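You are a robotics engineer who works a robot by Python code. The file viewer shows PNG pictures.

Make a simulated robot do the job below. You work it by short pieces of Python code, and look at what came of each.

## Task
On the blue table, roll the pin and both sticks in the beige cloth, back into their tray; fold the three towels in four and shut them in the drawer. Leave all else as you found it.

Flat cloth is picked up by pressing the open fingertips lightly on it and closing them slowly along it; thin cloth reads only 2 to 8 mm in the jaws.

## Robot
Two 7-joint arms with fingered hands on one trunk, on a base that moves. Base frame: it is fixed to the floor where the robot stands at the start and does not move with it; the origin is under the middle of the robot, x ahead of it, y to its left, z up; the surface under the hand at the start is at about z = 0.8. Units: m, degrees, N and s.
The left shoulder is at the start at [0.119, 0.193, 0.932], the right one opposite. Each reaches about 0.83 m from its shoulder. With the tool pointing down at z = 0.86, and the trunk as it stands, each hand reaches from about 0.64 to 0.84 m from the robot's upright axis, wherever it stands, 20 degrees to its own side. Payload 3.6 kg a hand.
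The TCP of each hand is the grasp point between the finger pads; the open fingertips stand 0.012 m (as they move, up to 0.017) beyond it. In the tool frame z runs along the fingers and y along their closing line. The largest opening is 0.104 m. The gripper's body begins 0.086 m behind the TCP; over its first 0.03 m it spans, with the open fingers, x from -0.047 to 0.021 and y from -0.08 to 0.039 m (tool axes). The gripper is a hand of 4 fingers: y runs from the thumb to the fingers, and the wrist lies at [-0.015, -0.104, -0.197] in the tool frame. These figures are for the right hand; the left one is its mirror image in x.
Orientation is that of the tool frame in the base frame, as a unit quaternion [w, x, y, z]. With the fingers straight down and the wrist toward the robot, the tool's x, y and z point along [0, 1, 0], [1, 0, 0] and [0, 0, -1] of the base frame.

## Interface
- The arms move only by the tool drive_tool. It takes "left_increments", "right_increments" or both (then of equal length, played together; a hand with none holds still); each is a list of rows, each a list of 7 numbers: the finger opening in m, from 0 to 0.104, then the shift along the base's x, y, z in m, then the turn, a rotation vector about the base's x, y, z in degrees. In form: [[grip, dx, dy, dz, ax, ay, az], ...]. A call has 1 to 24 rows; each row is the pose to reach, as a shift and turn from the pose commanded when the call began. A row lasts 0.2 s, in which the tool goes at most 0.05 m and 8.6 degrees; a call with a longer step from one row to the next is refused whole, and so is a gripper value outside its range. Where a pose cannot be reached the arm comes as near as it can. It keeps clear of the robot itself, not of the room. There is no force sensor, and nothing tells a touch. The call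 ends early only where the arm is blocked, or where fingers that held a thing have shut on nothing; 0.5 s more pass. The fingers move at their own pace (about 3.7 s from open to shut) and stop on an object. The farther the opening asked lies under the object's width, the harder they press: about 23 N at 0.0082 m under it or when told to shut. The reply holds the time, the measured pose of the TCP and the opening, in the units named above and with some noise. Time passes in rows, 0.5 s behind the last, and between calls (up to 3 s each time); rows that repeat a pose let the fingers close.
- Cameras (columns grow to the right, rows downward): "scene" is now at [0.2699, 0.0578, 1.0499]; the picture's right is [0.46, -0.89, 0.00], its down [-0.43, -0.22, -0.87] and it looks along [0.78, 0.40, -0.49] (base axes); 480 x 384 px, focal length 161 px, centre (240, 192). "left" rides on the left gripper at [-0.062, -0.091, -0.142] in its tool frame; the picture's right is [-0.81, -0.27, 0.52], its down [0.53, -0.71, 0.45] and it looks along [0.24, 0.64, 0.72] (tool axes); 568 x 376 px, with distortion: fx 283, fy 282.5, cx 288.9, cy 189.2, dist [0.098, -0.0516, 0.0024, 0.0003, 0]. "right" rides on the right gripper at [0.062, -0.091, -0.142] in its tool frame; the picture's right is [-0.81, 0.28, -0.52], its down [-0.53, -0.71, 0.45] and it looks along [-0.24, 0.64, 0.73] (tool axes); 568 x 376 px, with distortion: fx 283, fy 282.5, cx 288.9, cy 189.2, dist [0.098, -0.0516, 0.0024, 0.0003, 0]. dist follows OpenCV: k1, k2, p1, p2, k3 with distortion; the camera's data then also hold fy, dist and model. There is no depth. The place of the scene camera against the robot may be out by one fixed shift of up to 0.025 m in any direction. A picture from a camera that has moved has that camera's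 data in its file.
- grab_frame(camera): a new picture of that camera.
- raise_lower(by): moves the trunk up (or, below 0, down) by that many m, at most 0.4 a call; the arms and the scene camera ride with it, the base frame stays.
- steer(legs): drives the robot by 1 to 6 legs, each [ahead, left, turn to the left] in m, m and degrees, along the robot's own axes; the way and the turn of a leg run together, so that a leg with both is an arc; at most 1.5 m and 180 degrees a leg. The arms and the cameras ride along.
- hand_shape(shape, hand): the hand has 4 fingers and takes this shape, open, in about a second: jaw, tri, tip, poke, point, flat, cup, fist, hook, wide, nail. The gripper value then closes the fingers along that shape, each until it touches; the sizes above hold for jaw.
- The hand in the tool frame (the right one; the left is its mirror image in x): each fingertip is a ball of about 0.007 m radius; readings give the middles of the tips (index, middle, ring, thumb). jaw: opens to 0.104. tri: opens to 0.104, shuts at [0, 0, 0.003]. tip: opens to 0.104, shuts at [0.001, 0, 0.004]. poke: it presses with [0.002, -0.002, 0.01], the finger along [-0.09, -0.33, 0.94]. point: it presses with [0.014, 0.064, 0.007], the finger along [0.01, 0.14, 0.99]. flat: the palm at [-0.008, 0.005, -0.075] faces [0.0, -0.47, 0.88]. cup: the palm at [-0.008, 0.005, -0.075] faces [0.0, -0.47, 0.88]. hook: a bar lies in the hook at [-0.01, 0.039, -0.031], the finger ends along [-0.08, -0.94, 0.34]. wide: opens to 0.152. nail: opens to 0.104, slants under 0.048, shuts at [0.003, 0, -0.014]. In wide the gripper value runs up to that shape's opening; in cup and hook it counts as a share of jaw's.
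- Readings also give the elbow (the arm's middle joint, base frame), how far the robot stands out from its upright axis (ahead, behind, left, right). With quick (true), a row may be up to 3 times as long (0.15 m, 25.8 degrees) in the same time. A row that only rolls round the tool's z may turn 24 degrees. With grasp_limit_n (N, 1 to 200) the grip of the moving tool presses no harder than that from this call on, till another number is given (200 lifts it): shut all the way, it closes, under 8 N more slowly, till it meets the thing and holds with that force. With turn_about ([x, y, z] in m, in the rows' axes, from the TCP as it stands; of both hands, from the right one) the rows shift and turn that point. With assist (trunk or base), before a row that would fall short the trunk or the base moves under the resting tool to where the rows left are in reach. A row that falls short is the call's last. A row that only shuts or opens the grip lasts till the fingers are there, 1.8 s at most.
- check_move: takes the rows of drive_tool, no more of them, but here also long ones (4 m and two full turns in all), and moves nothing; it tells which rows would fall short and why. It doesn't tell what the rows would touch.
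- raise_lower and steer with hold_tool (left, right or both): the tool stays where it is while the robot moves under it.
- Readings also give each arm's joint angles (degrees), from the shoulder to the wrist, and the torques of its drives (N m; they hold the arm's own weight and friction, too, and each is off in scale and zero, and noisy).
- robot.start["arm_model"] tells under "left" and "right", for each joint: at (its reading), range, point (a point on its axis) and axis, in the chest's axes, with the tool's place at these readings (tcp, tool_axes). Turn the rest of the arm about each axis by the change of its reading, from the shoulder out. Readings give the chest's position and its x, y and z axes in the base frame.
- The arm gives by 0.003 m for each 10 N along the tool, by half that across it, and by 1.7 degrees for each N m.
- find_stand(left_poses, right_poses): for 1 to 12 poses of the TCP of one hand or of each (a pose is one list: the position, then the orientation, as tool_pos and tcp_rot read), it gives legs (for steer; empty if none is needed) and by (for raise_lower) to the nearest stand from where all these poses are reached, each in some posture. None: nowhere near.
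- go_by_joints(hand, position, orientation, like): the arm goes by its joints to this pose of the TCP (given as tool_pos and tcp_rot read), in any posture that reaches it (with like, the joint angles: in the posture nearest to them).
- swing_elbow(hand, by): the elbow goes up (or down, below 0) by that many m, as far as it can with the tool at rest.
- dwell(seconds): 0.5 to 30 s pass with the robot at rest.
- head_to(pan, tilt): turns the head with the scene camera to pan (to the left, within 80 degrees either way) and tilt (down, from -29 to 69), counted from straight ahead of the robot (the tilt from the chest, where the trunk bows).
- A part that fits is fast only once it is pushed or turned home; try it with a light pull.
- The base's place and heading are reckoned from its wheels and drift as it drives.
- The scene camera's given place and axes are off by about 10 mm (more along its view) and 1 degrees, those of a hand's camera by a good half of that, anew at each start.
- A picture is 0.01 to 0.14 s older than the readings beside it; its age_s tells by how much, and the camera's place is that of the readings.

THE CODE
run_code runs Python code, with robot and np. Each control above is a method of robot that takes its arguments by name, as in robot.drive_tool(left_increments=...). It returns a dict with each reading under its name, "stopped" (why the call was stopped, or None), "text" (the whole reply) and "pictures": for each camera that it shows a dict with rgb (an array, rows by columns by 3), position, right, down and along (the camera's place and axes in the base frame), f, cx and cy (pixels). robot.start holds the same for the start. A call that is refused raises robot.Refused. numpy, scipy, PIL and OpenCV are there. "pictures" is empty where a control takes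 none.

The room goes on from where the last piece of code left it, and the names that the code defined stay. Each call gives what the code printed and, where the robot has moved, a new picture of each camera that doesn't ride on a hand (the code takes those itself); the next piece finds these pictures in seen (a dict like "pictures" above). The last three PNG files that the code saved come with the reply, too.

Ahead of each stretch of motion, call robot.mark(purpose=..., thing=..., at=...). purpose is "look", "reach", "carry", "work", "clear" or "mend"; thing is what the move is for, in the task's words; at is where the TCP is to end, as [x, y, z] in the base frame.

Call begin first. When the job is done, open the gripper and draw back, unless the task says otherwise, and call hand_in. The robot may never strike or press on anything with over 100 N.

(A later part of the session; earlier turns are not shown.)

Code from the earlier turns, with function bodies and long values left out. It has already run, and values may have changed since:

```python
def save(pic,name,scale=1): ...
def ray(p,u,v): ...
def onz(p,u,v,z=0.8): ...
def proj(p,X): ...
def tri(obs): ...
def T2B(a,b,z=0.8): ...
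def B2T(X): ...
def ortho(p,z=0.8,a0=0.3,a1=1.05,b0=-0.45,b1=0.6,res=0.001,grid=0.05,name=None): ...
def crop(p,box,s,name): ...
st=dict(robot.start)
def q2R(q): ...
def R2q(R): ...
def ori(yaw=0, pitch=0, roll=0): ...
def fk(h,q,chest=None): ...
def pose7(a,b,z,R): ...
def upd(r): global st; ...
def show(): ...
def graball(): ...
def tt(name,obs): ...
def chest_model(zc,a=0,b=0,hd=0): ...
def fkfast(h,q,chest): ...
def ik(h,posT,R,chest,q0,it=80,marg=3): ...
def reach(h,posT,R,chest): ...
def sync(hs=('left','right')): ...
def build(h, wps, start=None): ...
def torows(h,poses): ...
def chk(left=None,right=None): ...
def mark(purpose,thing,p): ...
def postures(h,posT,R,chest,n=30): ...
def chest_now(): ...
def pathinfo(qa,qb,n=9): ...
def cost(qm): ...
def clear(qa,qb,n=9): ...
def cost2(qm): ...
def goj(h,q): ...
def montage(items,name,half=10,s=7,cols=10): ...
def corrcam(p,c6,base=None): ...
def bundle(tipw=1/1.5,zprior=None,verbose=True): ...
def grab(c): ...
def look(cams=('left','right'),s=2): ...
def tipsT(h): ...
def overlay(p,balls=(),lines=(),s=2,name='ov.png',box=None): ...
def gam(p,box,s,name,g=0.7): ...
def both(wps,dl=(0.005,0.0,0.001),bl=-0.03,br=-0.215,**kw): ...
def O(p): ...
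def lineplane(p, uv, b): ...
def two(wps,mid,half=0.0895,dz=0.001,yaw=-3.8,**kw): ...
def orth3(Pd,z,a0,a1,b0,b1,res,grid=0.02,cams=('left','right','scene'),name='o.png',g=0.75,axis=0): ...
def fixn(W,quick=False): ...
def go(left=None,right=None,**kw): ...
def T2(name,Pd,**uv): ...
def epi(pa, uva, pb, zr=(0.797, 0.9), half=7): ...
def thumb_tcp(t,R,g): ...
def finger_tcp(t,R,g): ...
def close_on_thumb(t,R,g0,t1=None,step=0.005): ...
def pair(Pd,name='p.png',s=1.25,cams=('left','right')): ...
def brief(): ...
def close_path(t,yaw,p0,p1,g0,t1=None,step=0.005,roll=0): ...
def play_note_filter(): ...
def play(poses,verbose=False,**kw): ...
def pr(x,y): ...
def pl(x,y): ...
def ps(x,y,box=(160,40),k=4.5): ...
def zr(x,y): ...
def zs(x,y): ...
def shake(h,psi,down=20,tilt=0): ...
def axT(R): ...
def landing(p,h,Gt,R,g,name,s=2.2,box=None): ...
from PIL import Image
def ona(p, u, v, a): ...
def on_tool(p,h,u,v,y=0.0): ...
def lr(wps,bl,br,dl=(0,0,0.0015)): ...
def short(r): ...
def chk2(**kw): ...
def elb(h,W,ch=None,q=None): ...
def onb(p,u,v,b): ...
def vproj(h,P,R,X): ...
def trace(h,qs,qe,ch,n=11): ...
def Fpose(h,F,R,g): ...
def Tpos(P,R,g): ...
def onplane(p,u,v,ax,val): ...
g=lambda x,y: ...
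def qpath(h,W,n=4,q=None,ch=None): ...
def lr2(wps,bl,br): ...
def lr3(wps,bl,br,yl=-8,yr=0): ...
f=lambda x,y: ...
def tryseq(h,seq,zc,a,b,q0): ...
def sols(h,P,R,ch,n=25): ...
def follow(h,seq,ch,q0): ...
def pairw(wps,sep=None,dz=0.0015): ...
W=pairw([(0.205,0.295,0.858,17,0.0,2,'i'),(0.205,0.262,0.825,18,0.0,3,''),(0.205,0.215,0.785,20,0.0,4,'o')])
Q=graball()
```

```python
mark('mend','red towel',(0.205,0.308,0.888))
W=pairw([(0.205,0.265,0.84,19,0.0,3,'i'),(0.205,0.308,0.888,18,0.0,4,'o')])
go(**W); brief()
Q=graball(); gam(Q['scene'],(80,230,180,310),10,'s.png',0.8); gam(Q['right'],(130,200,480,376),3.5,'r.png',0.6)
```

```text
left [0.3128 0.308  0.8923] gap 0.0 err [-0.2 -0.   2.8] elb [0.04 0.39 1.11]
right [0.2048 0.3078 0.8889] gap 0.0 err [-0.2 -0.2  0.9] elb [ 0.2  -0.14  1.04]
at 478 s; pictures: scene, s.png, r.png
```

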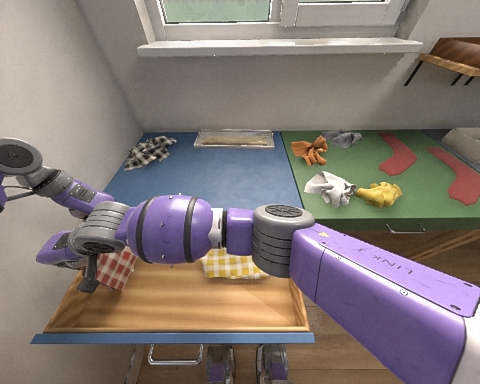

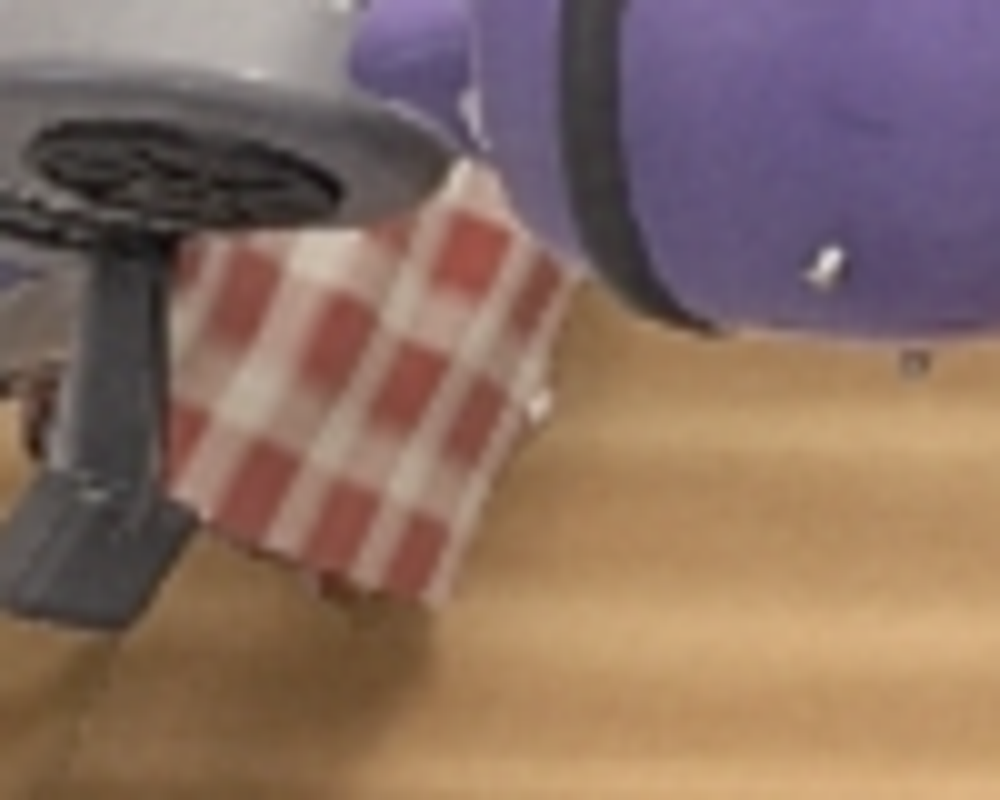

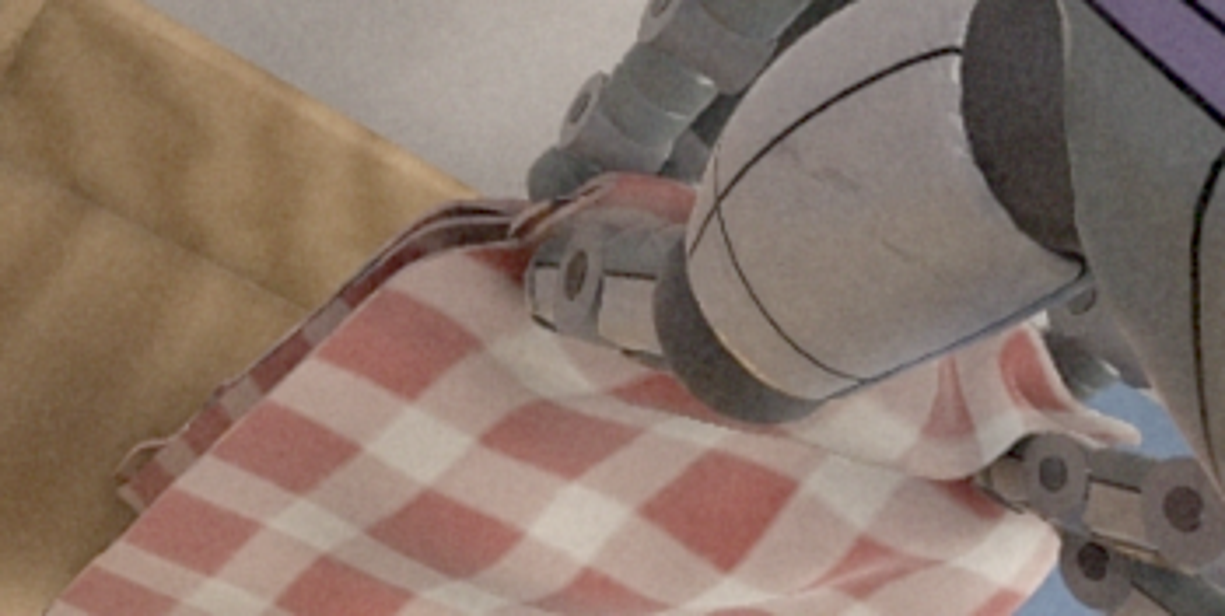

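```python
tt('ply1',[(Q['scene'],124,290.5),(Q['right'],141,379)])
tt('ply3',[(Q['scene'],112.5,289.5),(Q['right'],130+122/3.5,200+490/3.5)])
for a in (0.175,0.185): print(a,ona(Q['scene'],124,290.5,a),ona(Q['right'],141,379,a),ona(Q['right'],130+122/3.5,200+490/3.5,a))
gam(Q['left'],(230,150,520,376),4,'l.png',0.6)
```

```text
ply1 [0.1809 0.2917 0.7121] [0.002 0.002]
ply3 [0.1806 0.3126 0.7359] [0.0016 0.0016]
0.175 [0.175  0.2606 0.7604] [0.175  0.2816 0.7396] [0.175  0.3002 0.7614]
0.185 [0.185  0.2998 0.6996] [0.185  0.3077 0.6692] [0.185  0.3315 0.697 ]
at 478 s; pictures: l.png
```

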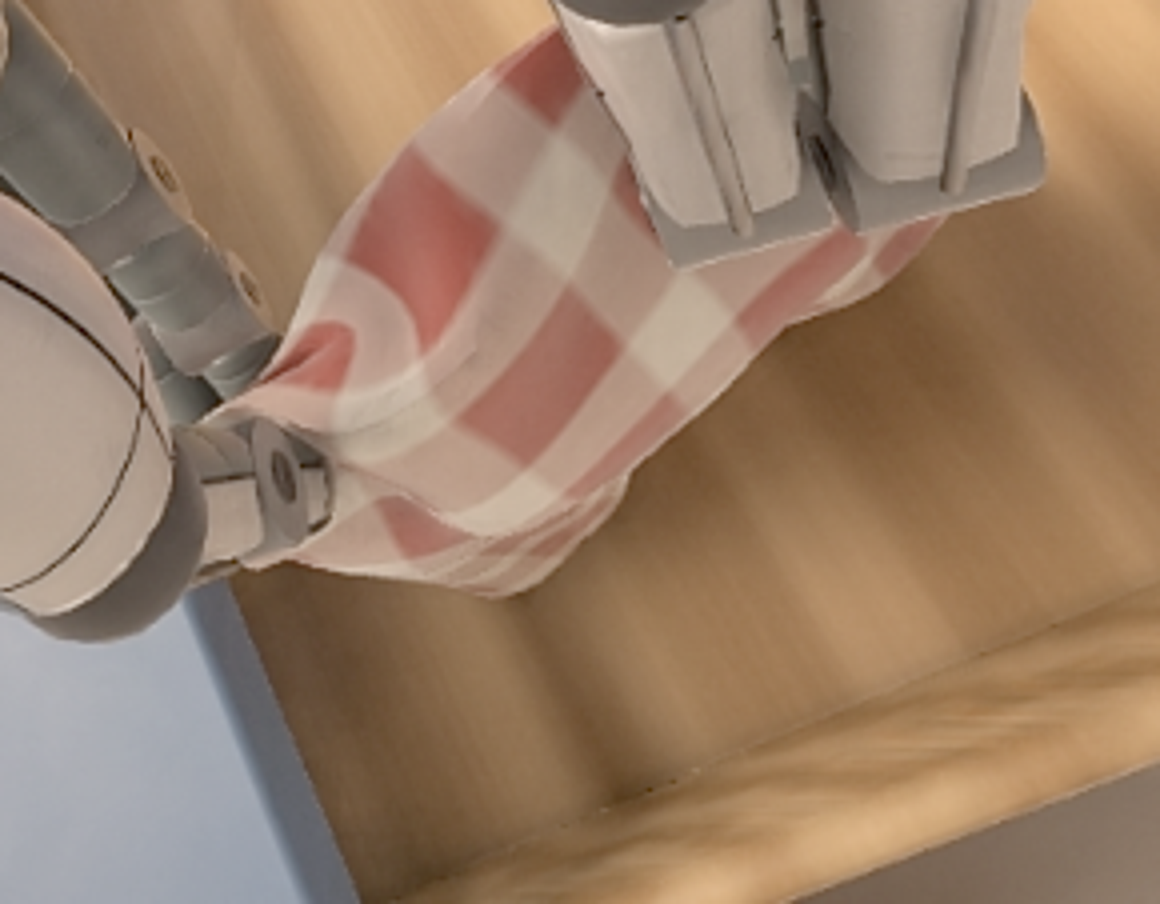

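```python
mark('carry','red towel',(0.205,0.205,0.822))
W=pairw([(0.205,0.310,0.868,18,0.0,2,''),(0.205,0.27,0.854,19,0.0,1,''),(0.205,0.232,0.838,20,0.0,1,''),(0.205,0.205,0.823,20,0.0,2,'o')])
go(**W); brief()
Q=graball(); gam(Q['scene'],(90,240,190,320),10,'s.png',0.8); gam(Q['right'],(130,180,480,376),3.5,'r.png',0.6);gam(Q['left'],(230,150,568,376),3.5,'l.png',0.6)
```

```text
left [0.3132 0.2043 0.8265] gap 0.0 err [ 0.2 -0.7  2. ] elb [0.07 0.36 1.05]
right [0.2052 0.2041 0.8238] gap 0.0 err [ 0.2 -0.9  0.8] elb [ 0.2  -0.25  1.  ]
at 480 s; pictures: scene, s.png, r.png, l.png
```

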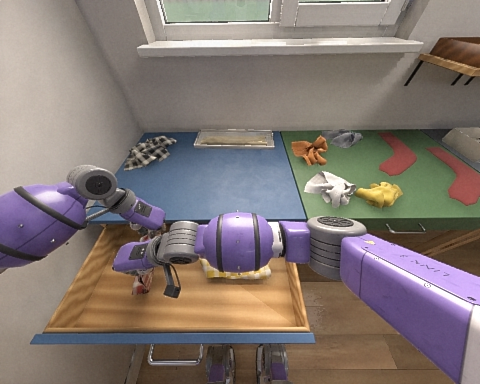

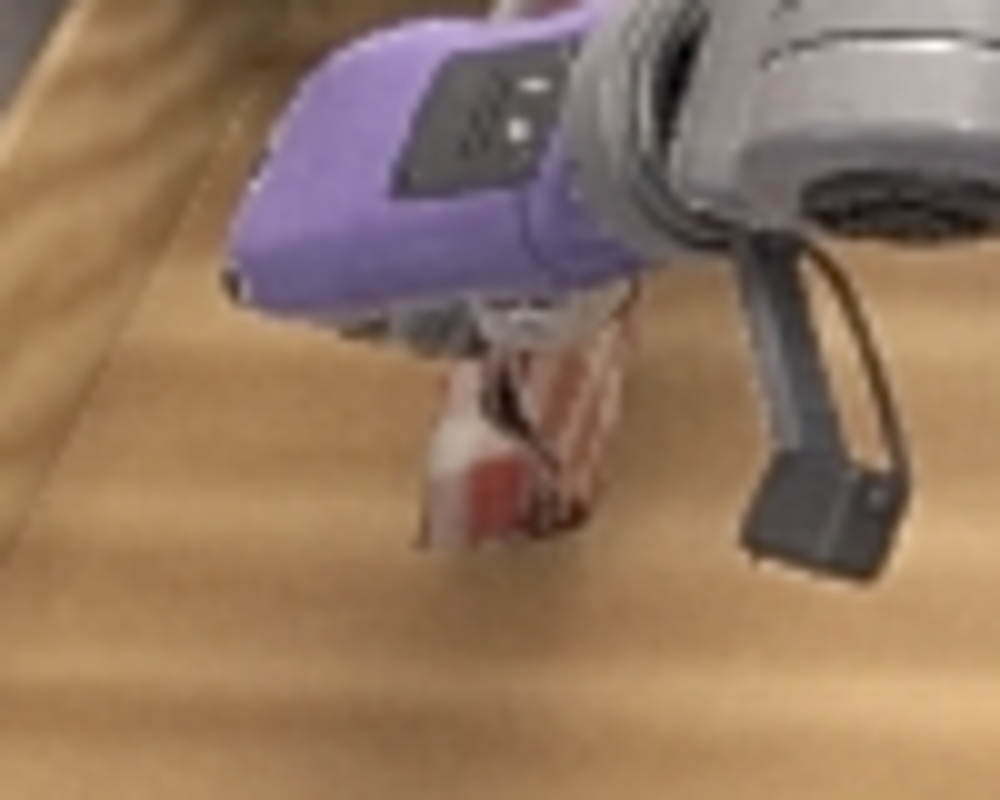

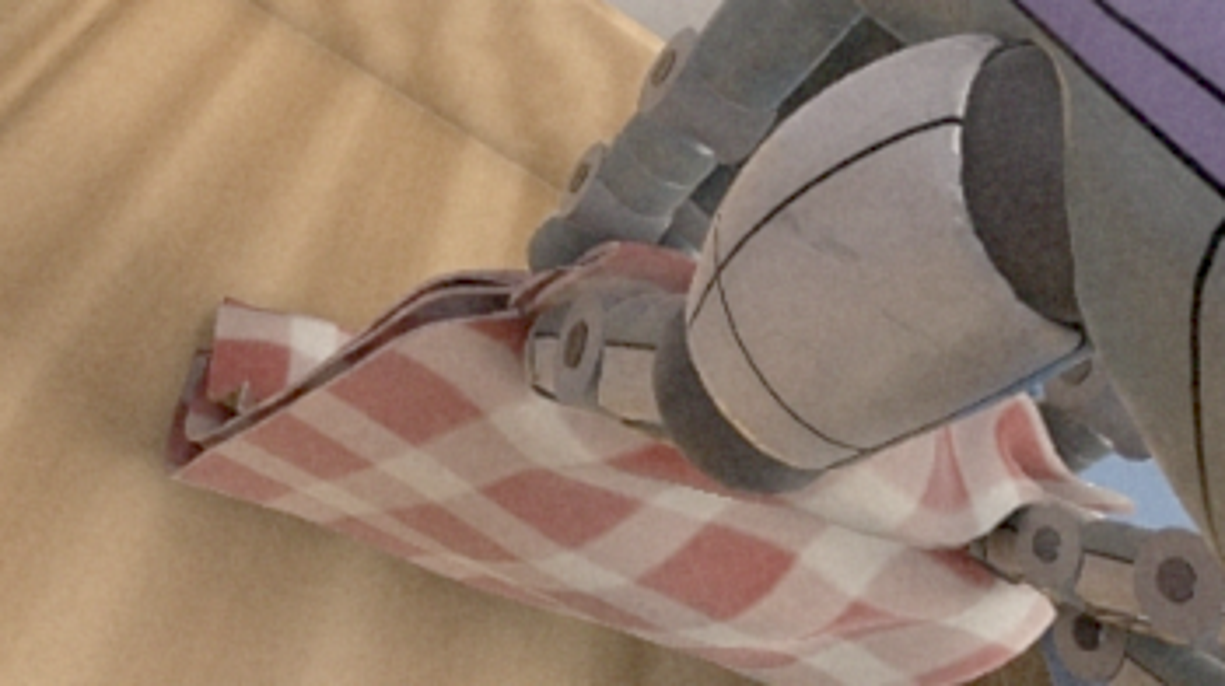

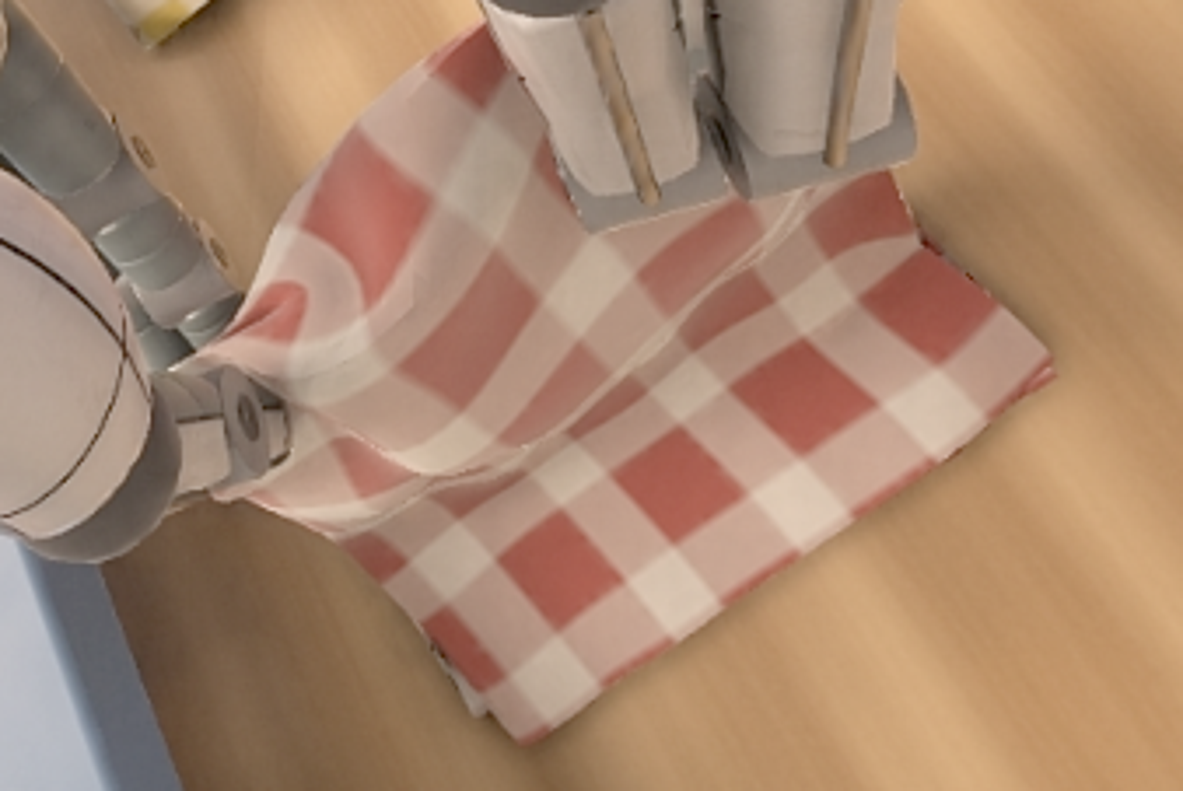

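```python
print(B2T(onz(Q['right'],130+197/3.5,180+352/3.5,0.678)).round(3),B2T(onz(Q['right'],130+226/3.5,180+298/3.5,0.686)).round(3))
mark('carry','red towel',(0.205,0.08,0.712))
W=pairw([(0.205,0.165,0.79,22,0.0,2,'i'),(0.205,0.115,0.745,25,0.0,3,''),(0.205,0.08,0.712,27,0.0,4,'o')])
go(**W); brief()
Q=graball(); gam(Q['scene'],(90,210,290,330),6,'s.png',0.8); pair(Q)
```

```text
[0.172 0.266 0.678] [0.172 0.279 0.686]
left [0.3129 0.0801 0.7156] gap 0.0 err [-0.1  0.1  2.1] elb [0.1  0.26 0.97]
right [0.2054 0.08   0.7134] gap 0.0 err [ 0.4 -0.   1.4] elb [ 0.2  -0.34  1.  ]
at 482 s; pictures: scene, s.png, p.png
```

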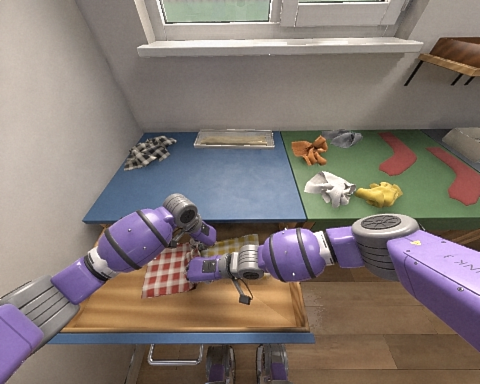

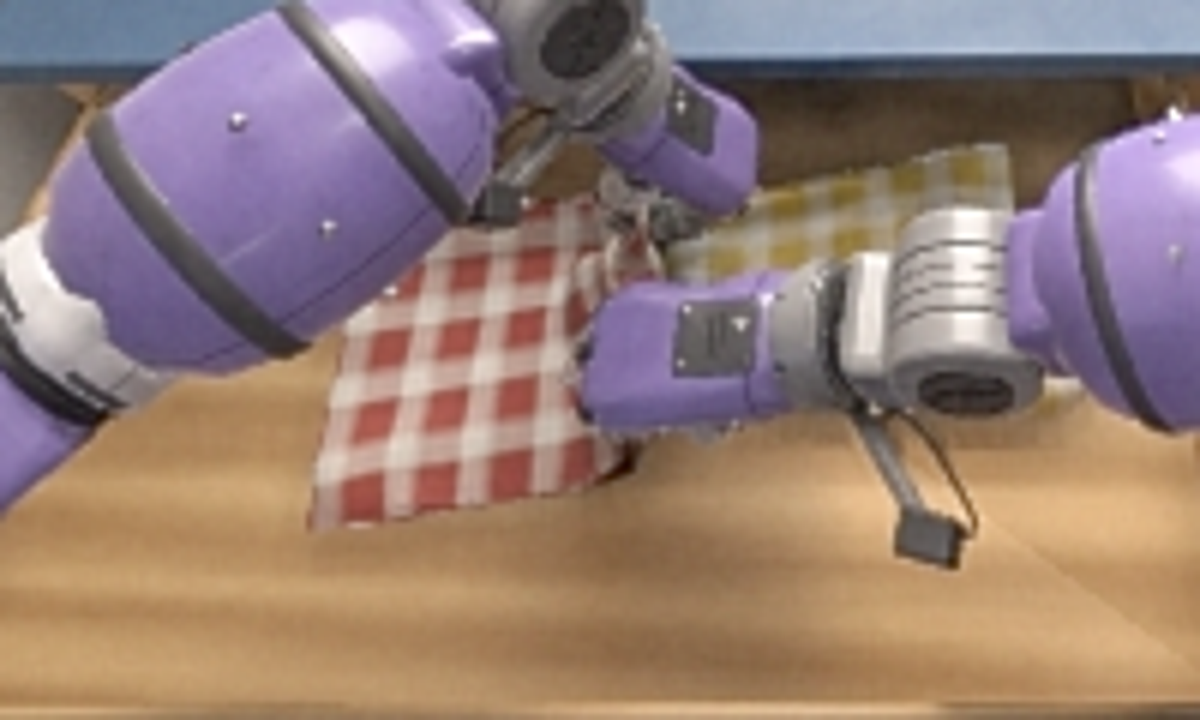

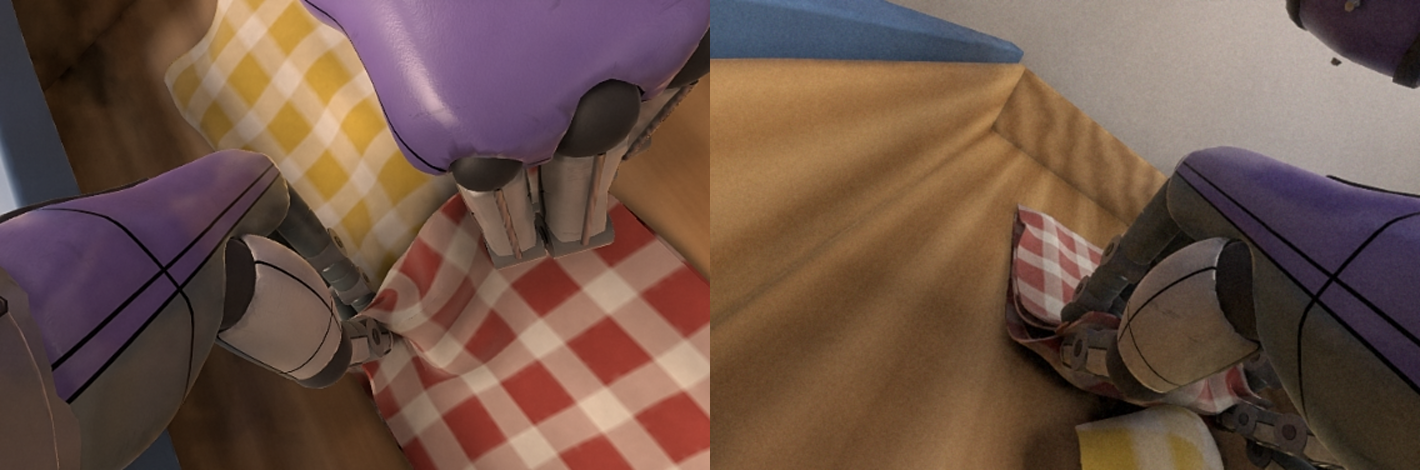

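```python
mark('clear','red towel',(0.205,0.035,0.765))
W=pairw([(0.205,0.078,0.712,27,0.028,3,''),(0.205,0.068,0.714,29,0.028,3,''),(0.205,0.045,0.735,30,0.028,3,''),(0.205,0.03,0.765,28,0.028,2,'o')])
go(**W); brief(); print(tipsT('right').round(3))
Q=graball(); gam(Q['scene'],(90,210,290,330),6,'s.png',0.8); pair(Q)
```

```text
left [0.3126 0.0299 0.769 ] gap 0.0294 err [-0.4 -0.1  2.5] elb [0.13 0.24 0.97]
right [0.2055 0.0294 0.7659] gap 0.0282 err [ 0.5 -0.6  0.9] elb [ 0.2  -0.41  1.03]
[[0.199 0.049 0.773]
 [0.217 0.05  0.773]
 [0.232 0.049 0.776]
 [0.206 0.011 0.753]]
at 486 s; pictures: scene, s.png, p.png
```

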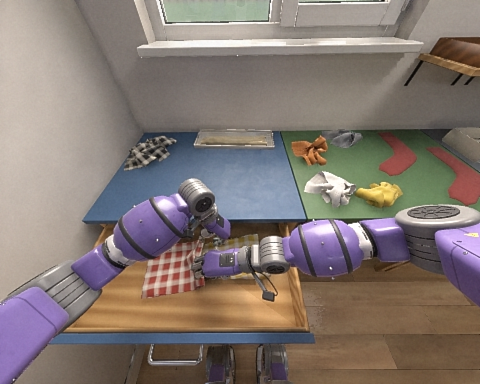

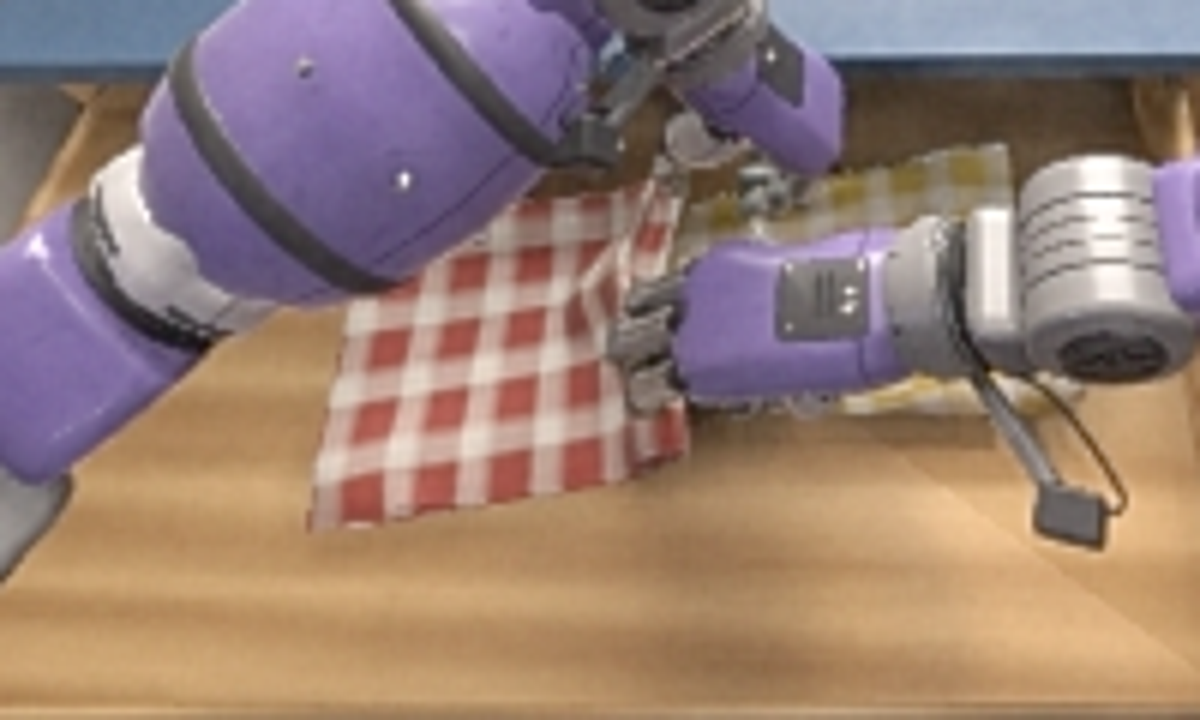

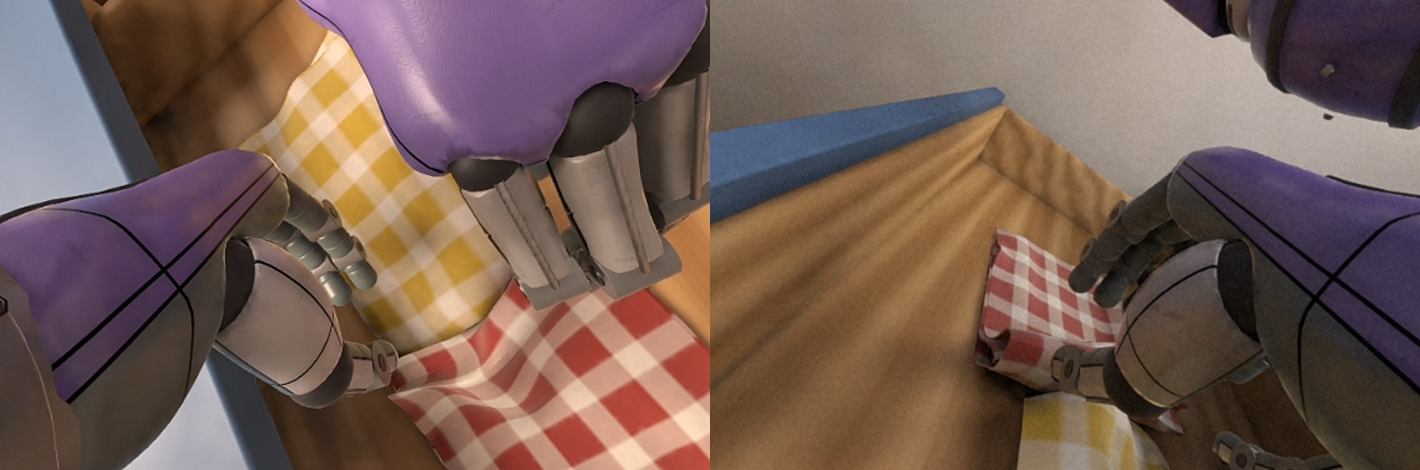

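```python
WL=[((0.312,0.035,0.81),ori(-85,-20),0.035,2,'i'),((0.295,0.07,0.85),ori(-30,0),0.06,8,'o')]
WR=[((0.205,0.0,0.81),ori(85,22),0.035,2,'i'),((0.235,-0.155,0.83),ori(25,8),0.06,8,'o')]
print(elb('left',WL),elb('right',WR)); print(chk2(left=WL,right=WR))
mark('reach','yellow towel',(0.235,-0.155,0.83))
go(left=WL,right=WR); brief()
Q=graball(); gam(Q['scene'],(120,210,320,330),6,'s.png',0.8); gam(Q['right'],(0,0,568,376),2.4,'r.png',0.7); gam(Q['left'],(0,0,568,376),2.4,'l.png',0.7)
```

```text
[(0.0, 0.26, 109), (0.0, 0.31, 133)] [(0.0, -0.45, 118), (0.004, -0.48, 141)]
every row is in reach
left [0.2945 0.0701 0.8526] gap 0.0595 err [-0.5  0.1  2.6] elb [-0.01  0.3   0.97]
right [ 0.2348 -0.155   0.8309] gap 0.0589 err [-0.2  0.   0.9] elb [ 0.   -0.49  0.97]
at 489 s; pictures: scene, s.png, r.png, l.png
```

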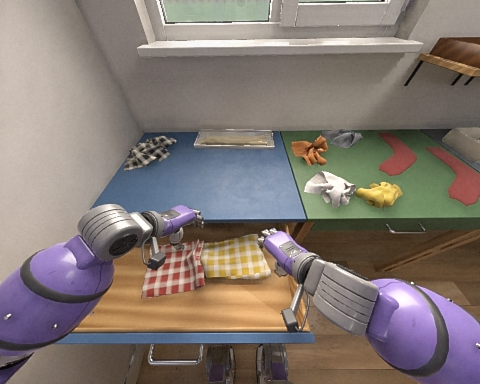

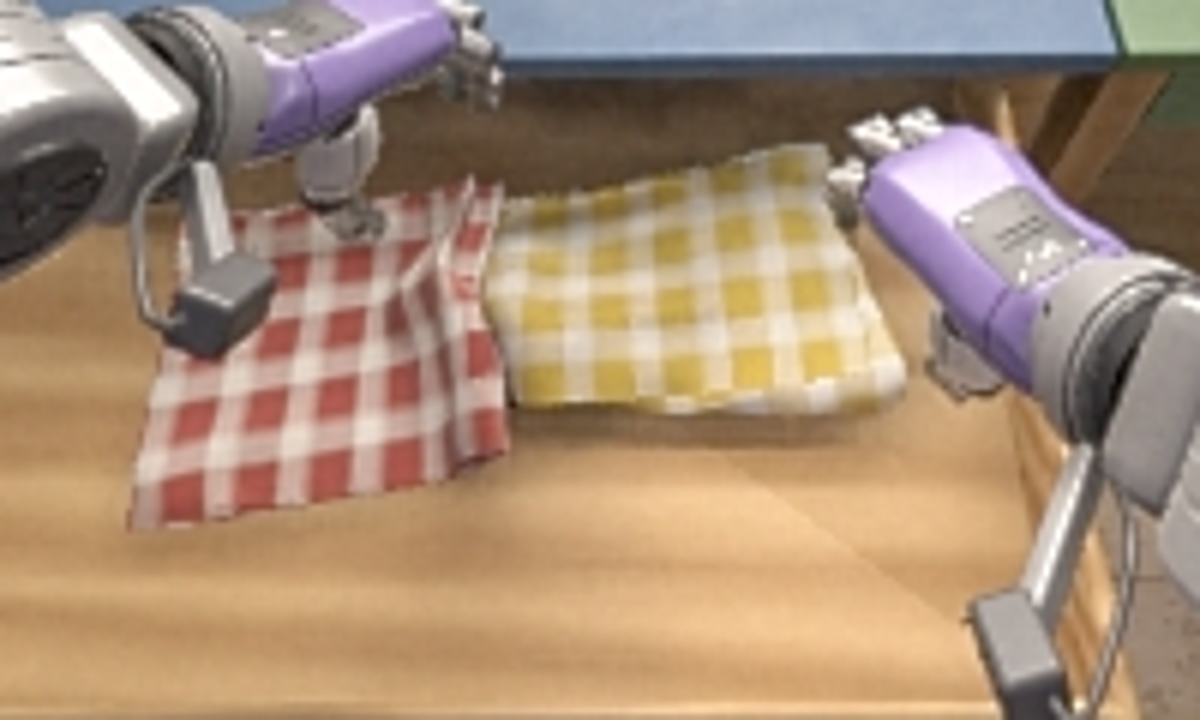

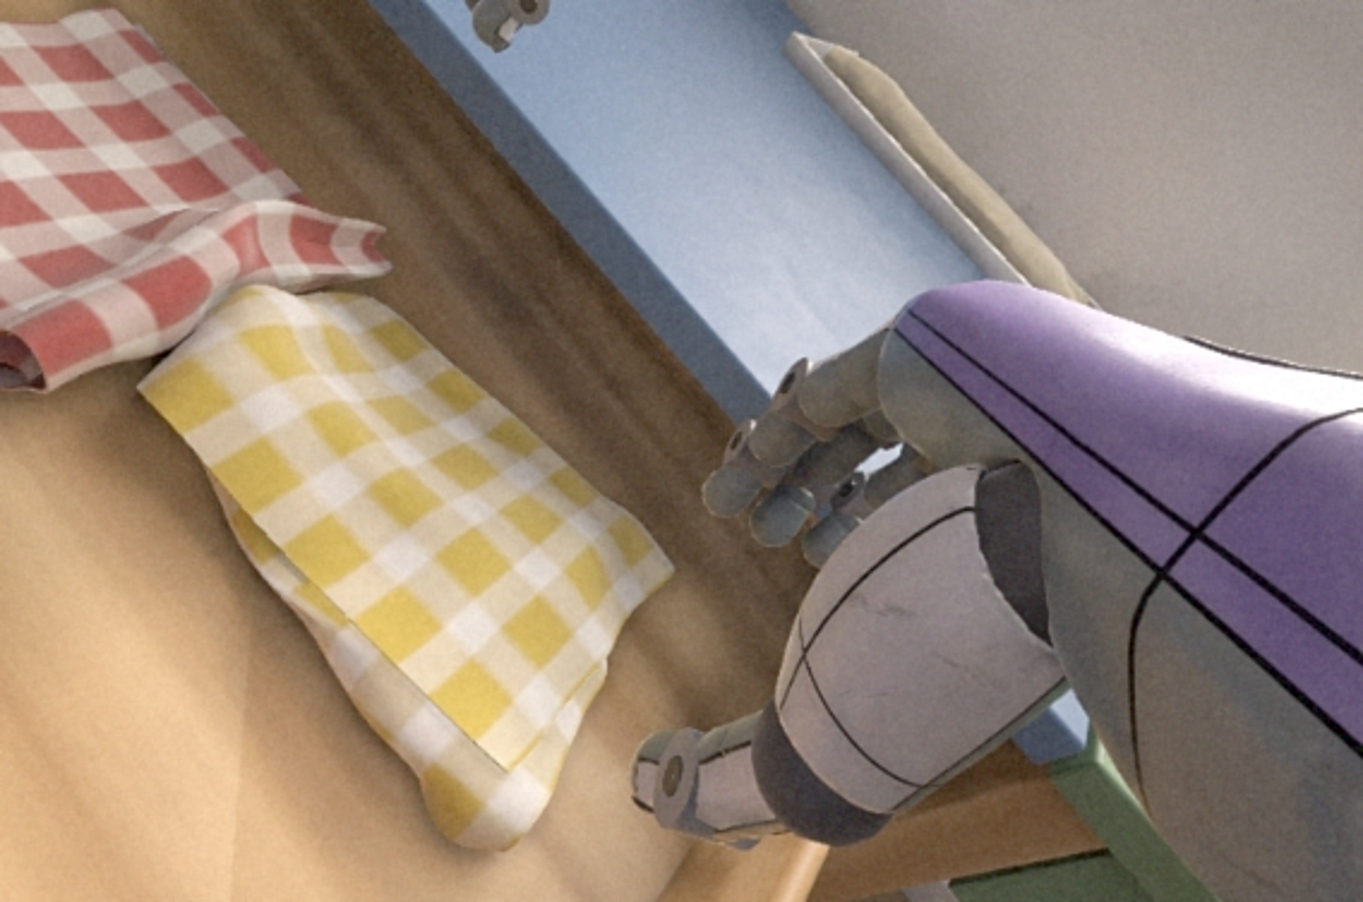

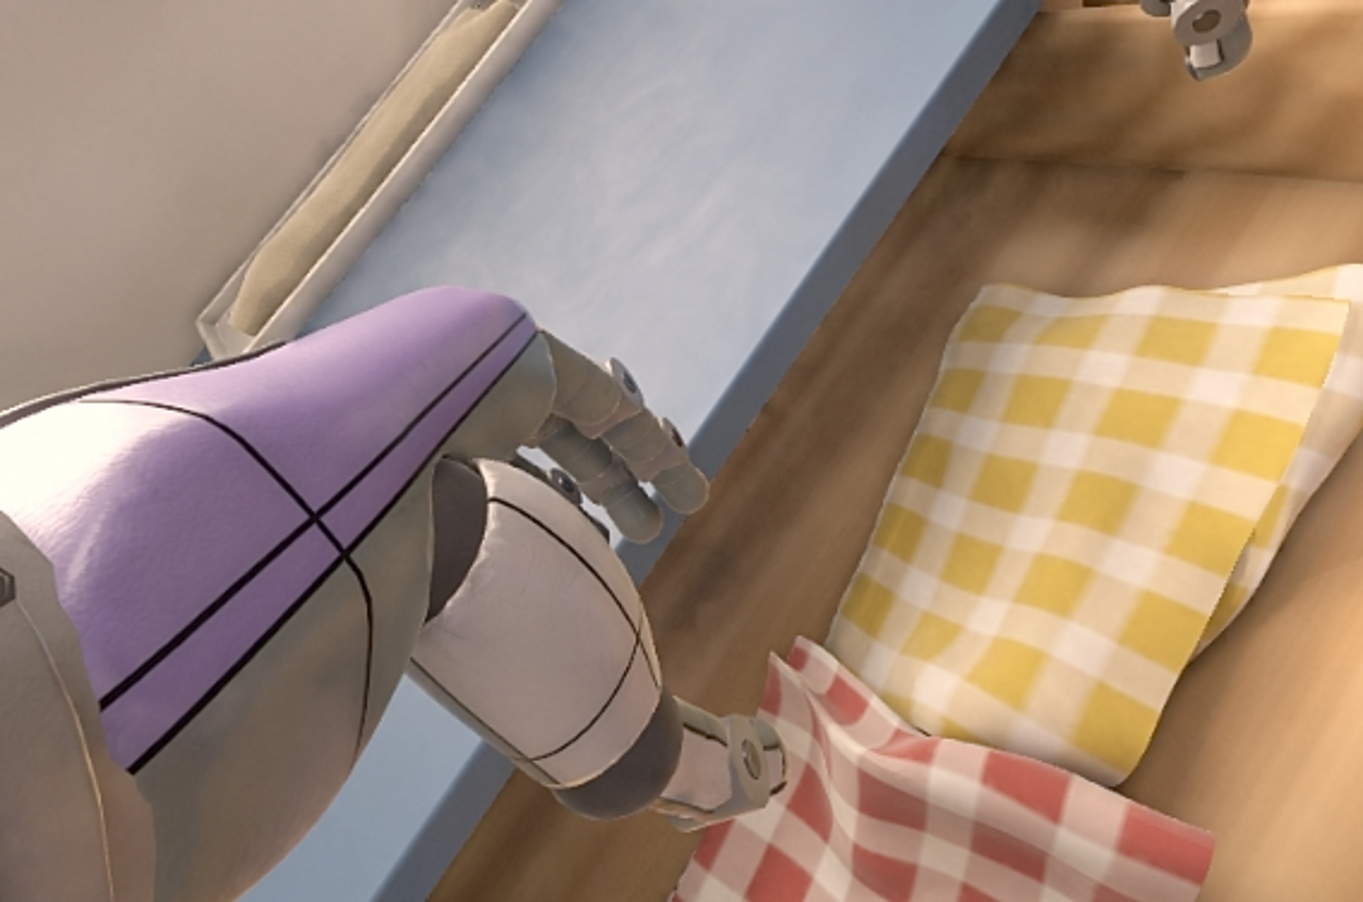

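```python
QY=Q
S=lambda u,v:(Q['scene'],120+u/6,210+v/6); Rr=lambda u,v:(Q['right'],u/2.4,v/2.4); Ll=lambda u,v:(Q['left'],u/2.4,v/2.4)
tt('top corner',[Rr(507,770),Ll(1350,300)])
tt('far right',[Rr(674,572),Ll(985,286),S(825,146)])
tt('spine near',[Rr(138,386),Ll(1118,785),S(520,404)])
tt('red spine far 1',[Rr(386,229),Ll(772,652),S(470,176)])
tt('red spine far 2',[Rr(391,266),Ll(800,636),S(500,186)])
tt('red spine near',[Rr(35,352),Ll(1212,833)])
tt('red tail far',[Rr(120,12),S(182,222)])
print('arch',ona(Q['right'],250/2.4,287/2.4,0.28),ona(Q['right'],250/2.4,287/2.4,0.27))
print('spine far',B2T(onz(Q['right'],372/2.4,296/2.4,0.685)))
gam(Q['right'],(40,200,300,376),5,'r.png',0.7); gam(Q['right'],(0,60,200,200),6,'r2.png',0.7)
o=np.hstack([ortho(Q[c],0.70,0.15,0.42,-0.25,0.32,0.0008,0.05) for c in ['scene']]); Image.fromarray(o).resize((o.shape[1]*2,o.shape[0]*2)).save('o.png')
```

```text
top corner [ 0.233  -0.1557  0.7017] [0.001 0.001]
far right [ 0.3763 -0.1447  0.6811] [0.0017 0.0013 0.0009]
spine near [0.2212 0.0423 0.6898] [0.0006 0.0008 0.0013]
red spine far 1 [0.3439 0.0802 0.7174] [0.0007 0.0015 0.0022]
red spine far 2 [0.3421 0.0662 0.7055] [0.001  0.0003 0.0007]
red spine near [0.1931 0.0419 0.7213] [0.0016 0.0016]
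red tail far [0.3313 0.272  0.6861] [0.0002 0.0002]
arch [0.28   0.0755 0.6951] [0.27   0.0625 0.7109]
spine far [0.3362 0.0666 0.685 ]
at 489 s; pictures: r.png, r2.png, o.png
```

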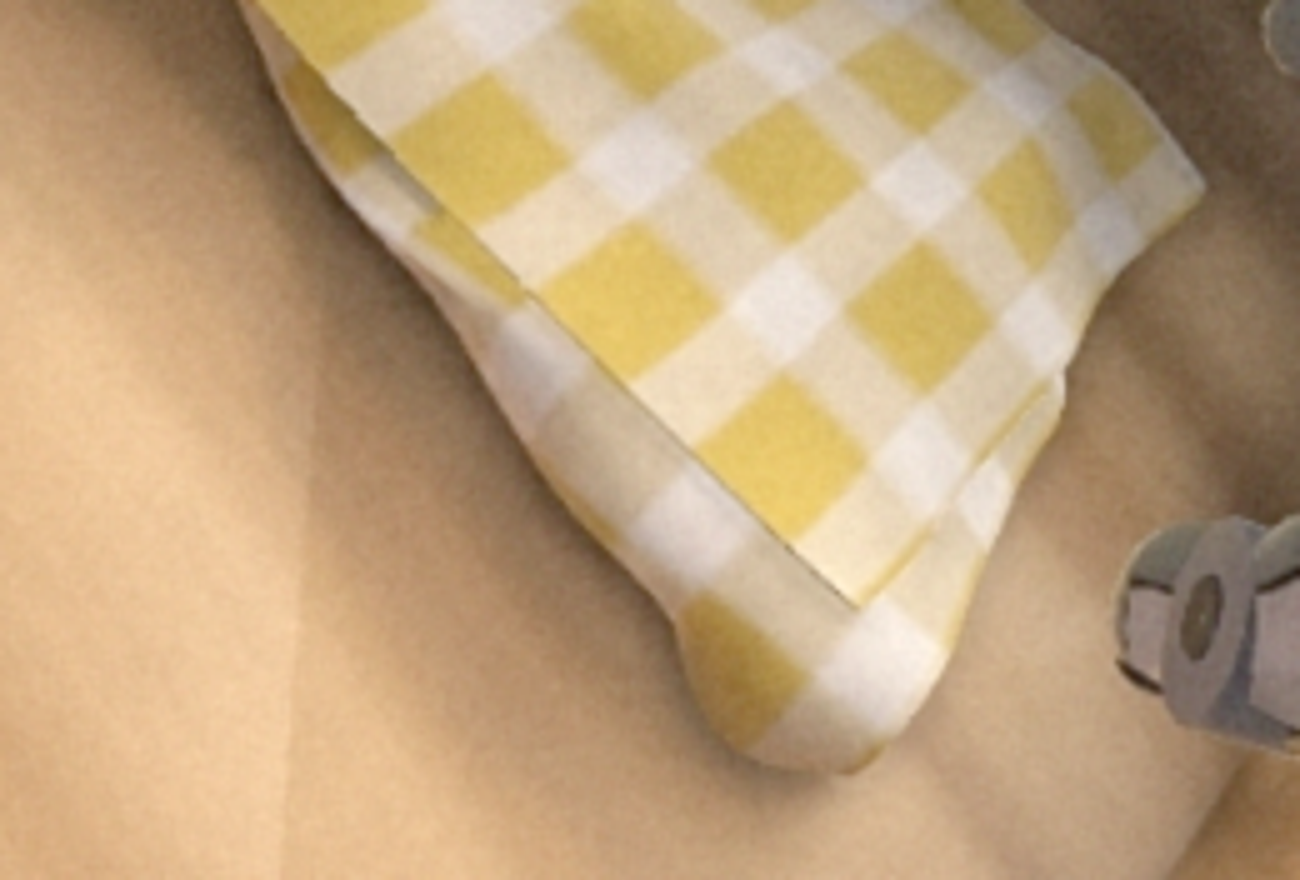

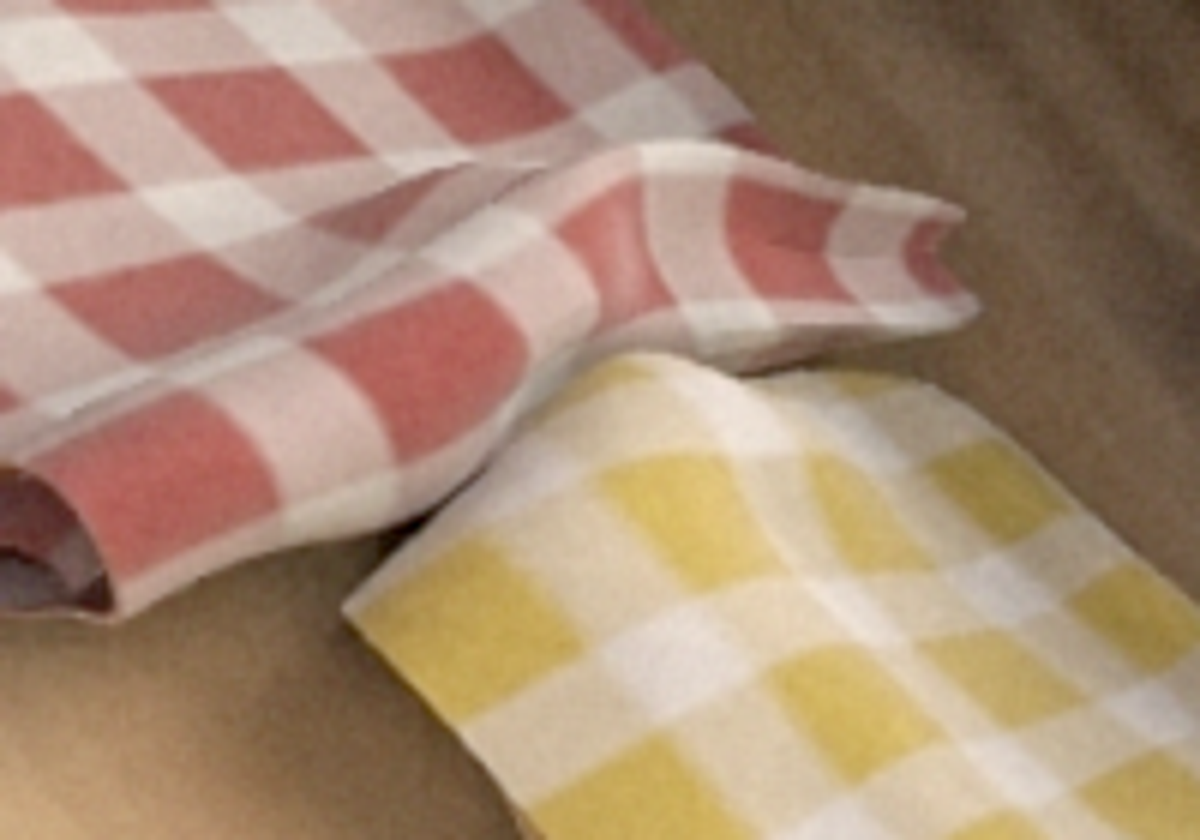

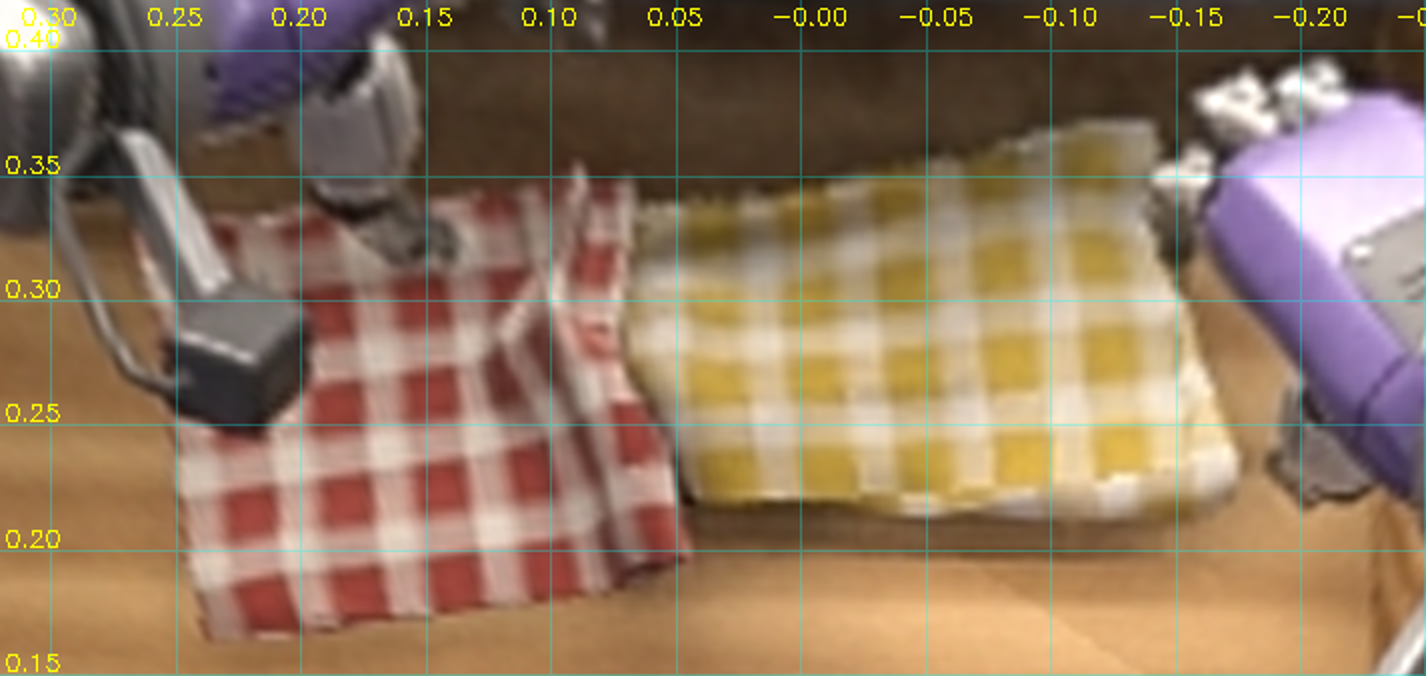

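```python
WL=[((0.322,0.015,0.79),ori(-88,-6),0.04,9,'i'),((0.324,0.006,0.72),ori(-90,-6),0.04,3,'o')]
WR=[((0.228,-0.03,0.79),ori(88,8),0.04,9,'i'),((0.234,-0.014,0.72),ori(90,6),0.04,3,'o')]
print(elb('left',WL),elb('right',WR)); print(chk2(left=WL,right=WR))
print({k:st[k] for k in st if 'torq' in k})
```

```text
[(0.0, 0.28, 103), (0.0, 0.25, 91)] [(0.0, -0.44, 114), (0.0, -0.4, 99)]
every row is in reach
{'left_joint torques': [5.19, 7.97, 6.08, 7.38, 0.04, 0.84, 0.04], 'right_joint torques': [4.58, 4.54, 2.26, 5.28, -0.39, 0.71, 0.03]}
at 489 s; pictures: scene
```

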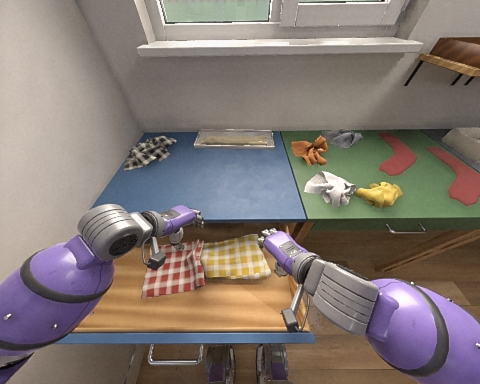

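```python
mark('reach','yellow towel',(0.234,-0.014,0.689))
WL=[((0.322,0.015,0.79),ori(-88,-6),0.04,9,'i'),((0.323,0.006,0.715),ori(-90,-6),0.04,3,''),((0.323,0.006,0.688),ori(-90,-5),0.04,4,'o')]
WR=[((0.228,-0.03,0.79),ori(88,8),0.04,9,'i'),((0.234,-0.014,0.715),ori(90,6),0.04,3,''),((0.234,-0.014,0.689),ori(90,5),0.04,4,'o')]
go(left=WL,right=WR); brief(); print({k:st[k] for k in st if 'torq' in k}); print(tipsT('left').round(3),tipsT('right').round(3))
Q=graball(); gam(Q['scene'],(120,210,320,330),6,'s.png',0.8); pair(Q)
```

```text
left [0.3227 0.005  0.691 ] gap 0.0406 err [-0.3 -1.   3. ] elb [0.1  0.24 0.96]
right [ 0.234  -0.0129  0.6917] gap 0.039 err [-0.   1.1  2.7] elb [ 0.15 -0.39  0.98]
{'left_joint torques': [8.21, 4.23, 5.7, 6.62, 0.34, 0.42, -0.05], 'right_joint torques': [7.84, 0.86, 2.54, 3.36, 0.06, 0.3, 0.02]}
[[ 0.317 -0.021  0.684]
 [ 0.334 -0.022  0.685]
 [ 0.351 -0.023  0.688]
 [ 0.322  0.032  0.69 ]] [[ 0.228  0.014  0.691]
 [ 0.244  0.015  0.689]
 [ 0.262  0.015  0.695]
 [ 0.234 -0.04   0.686]]
at 492 s; pictures: scene, s.png, p.png
```

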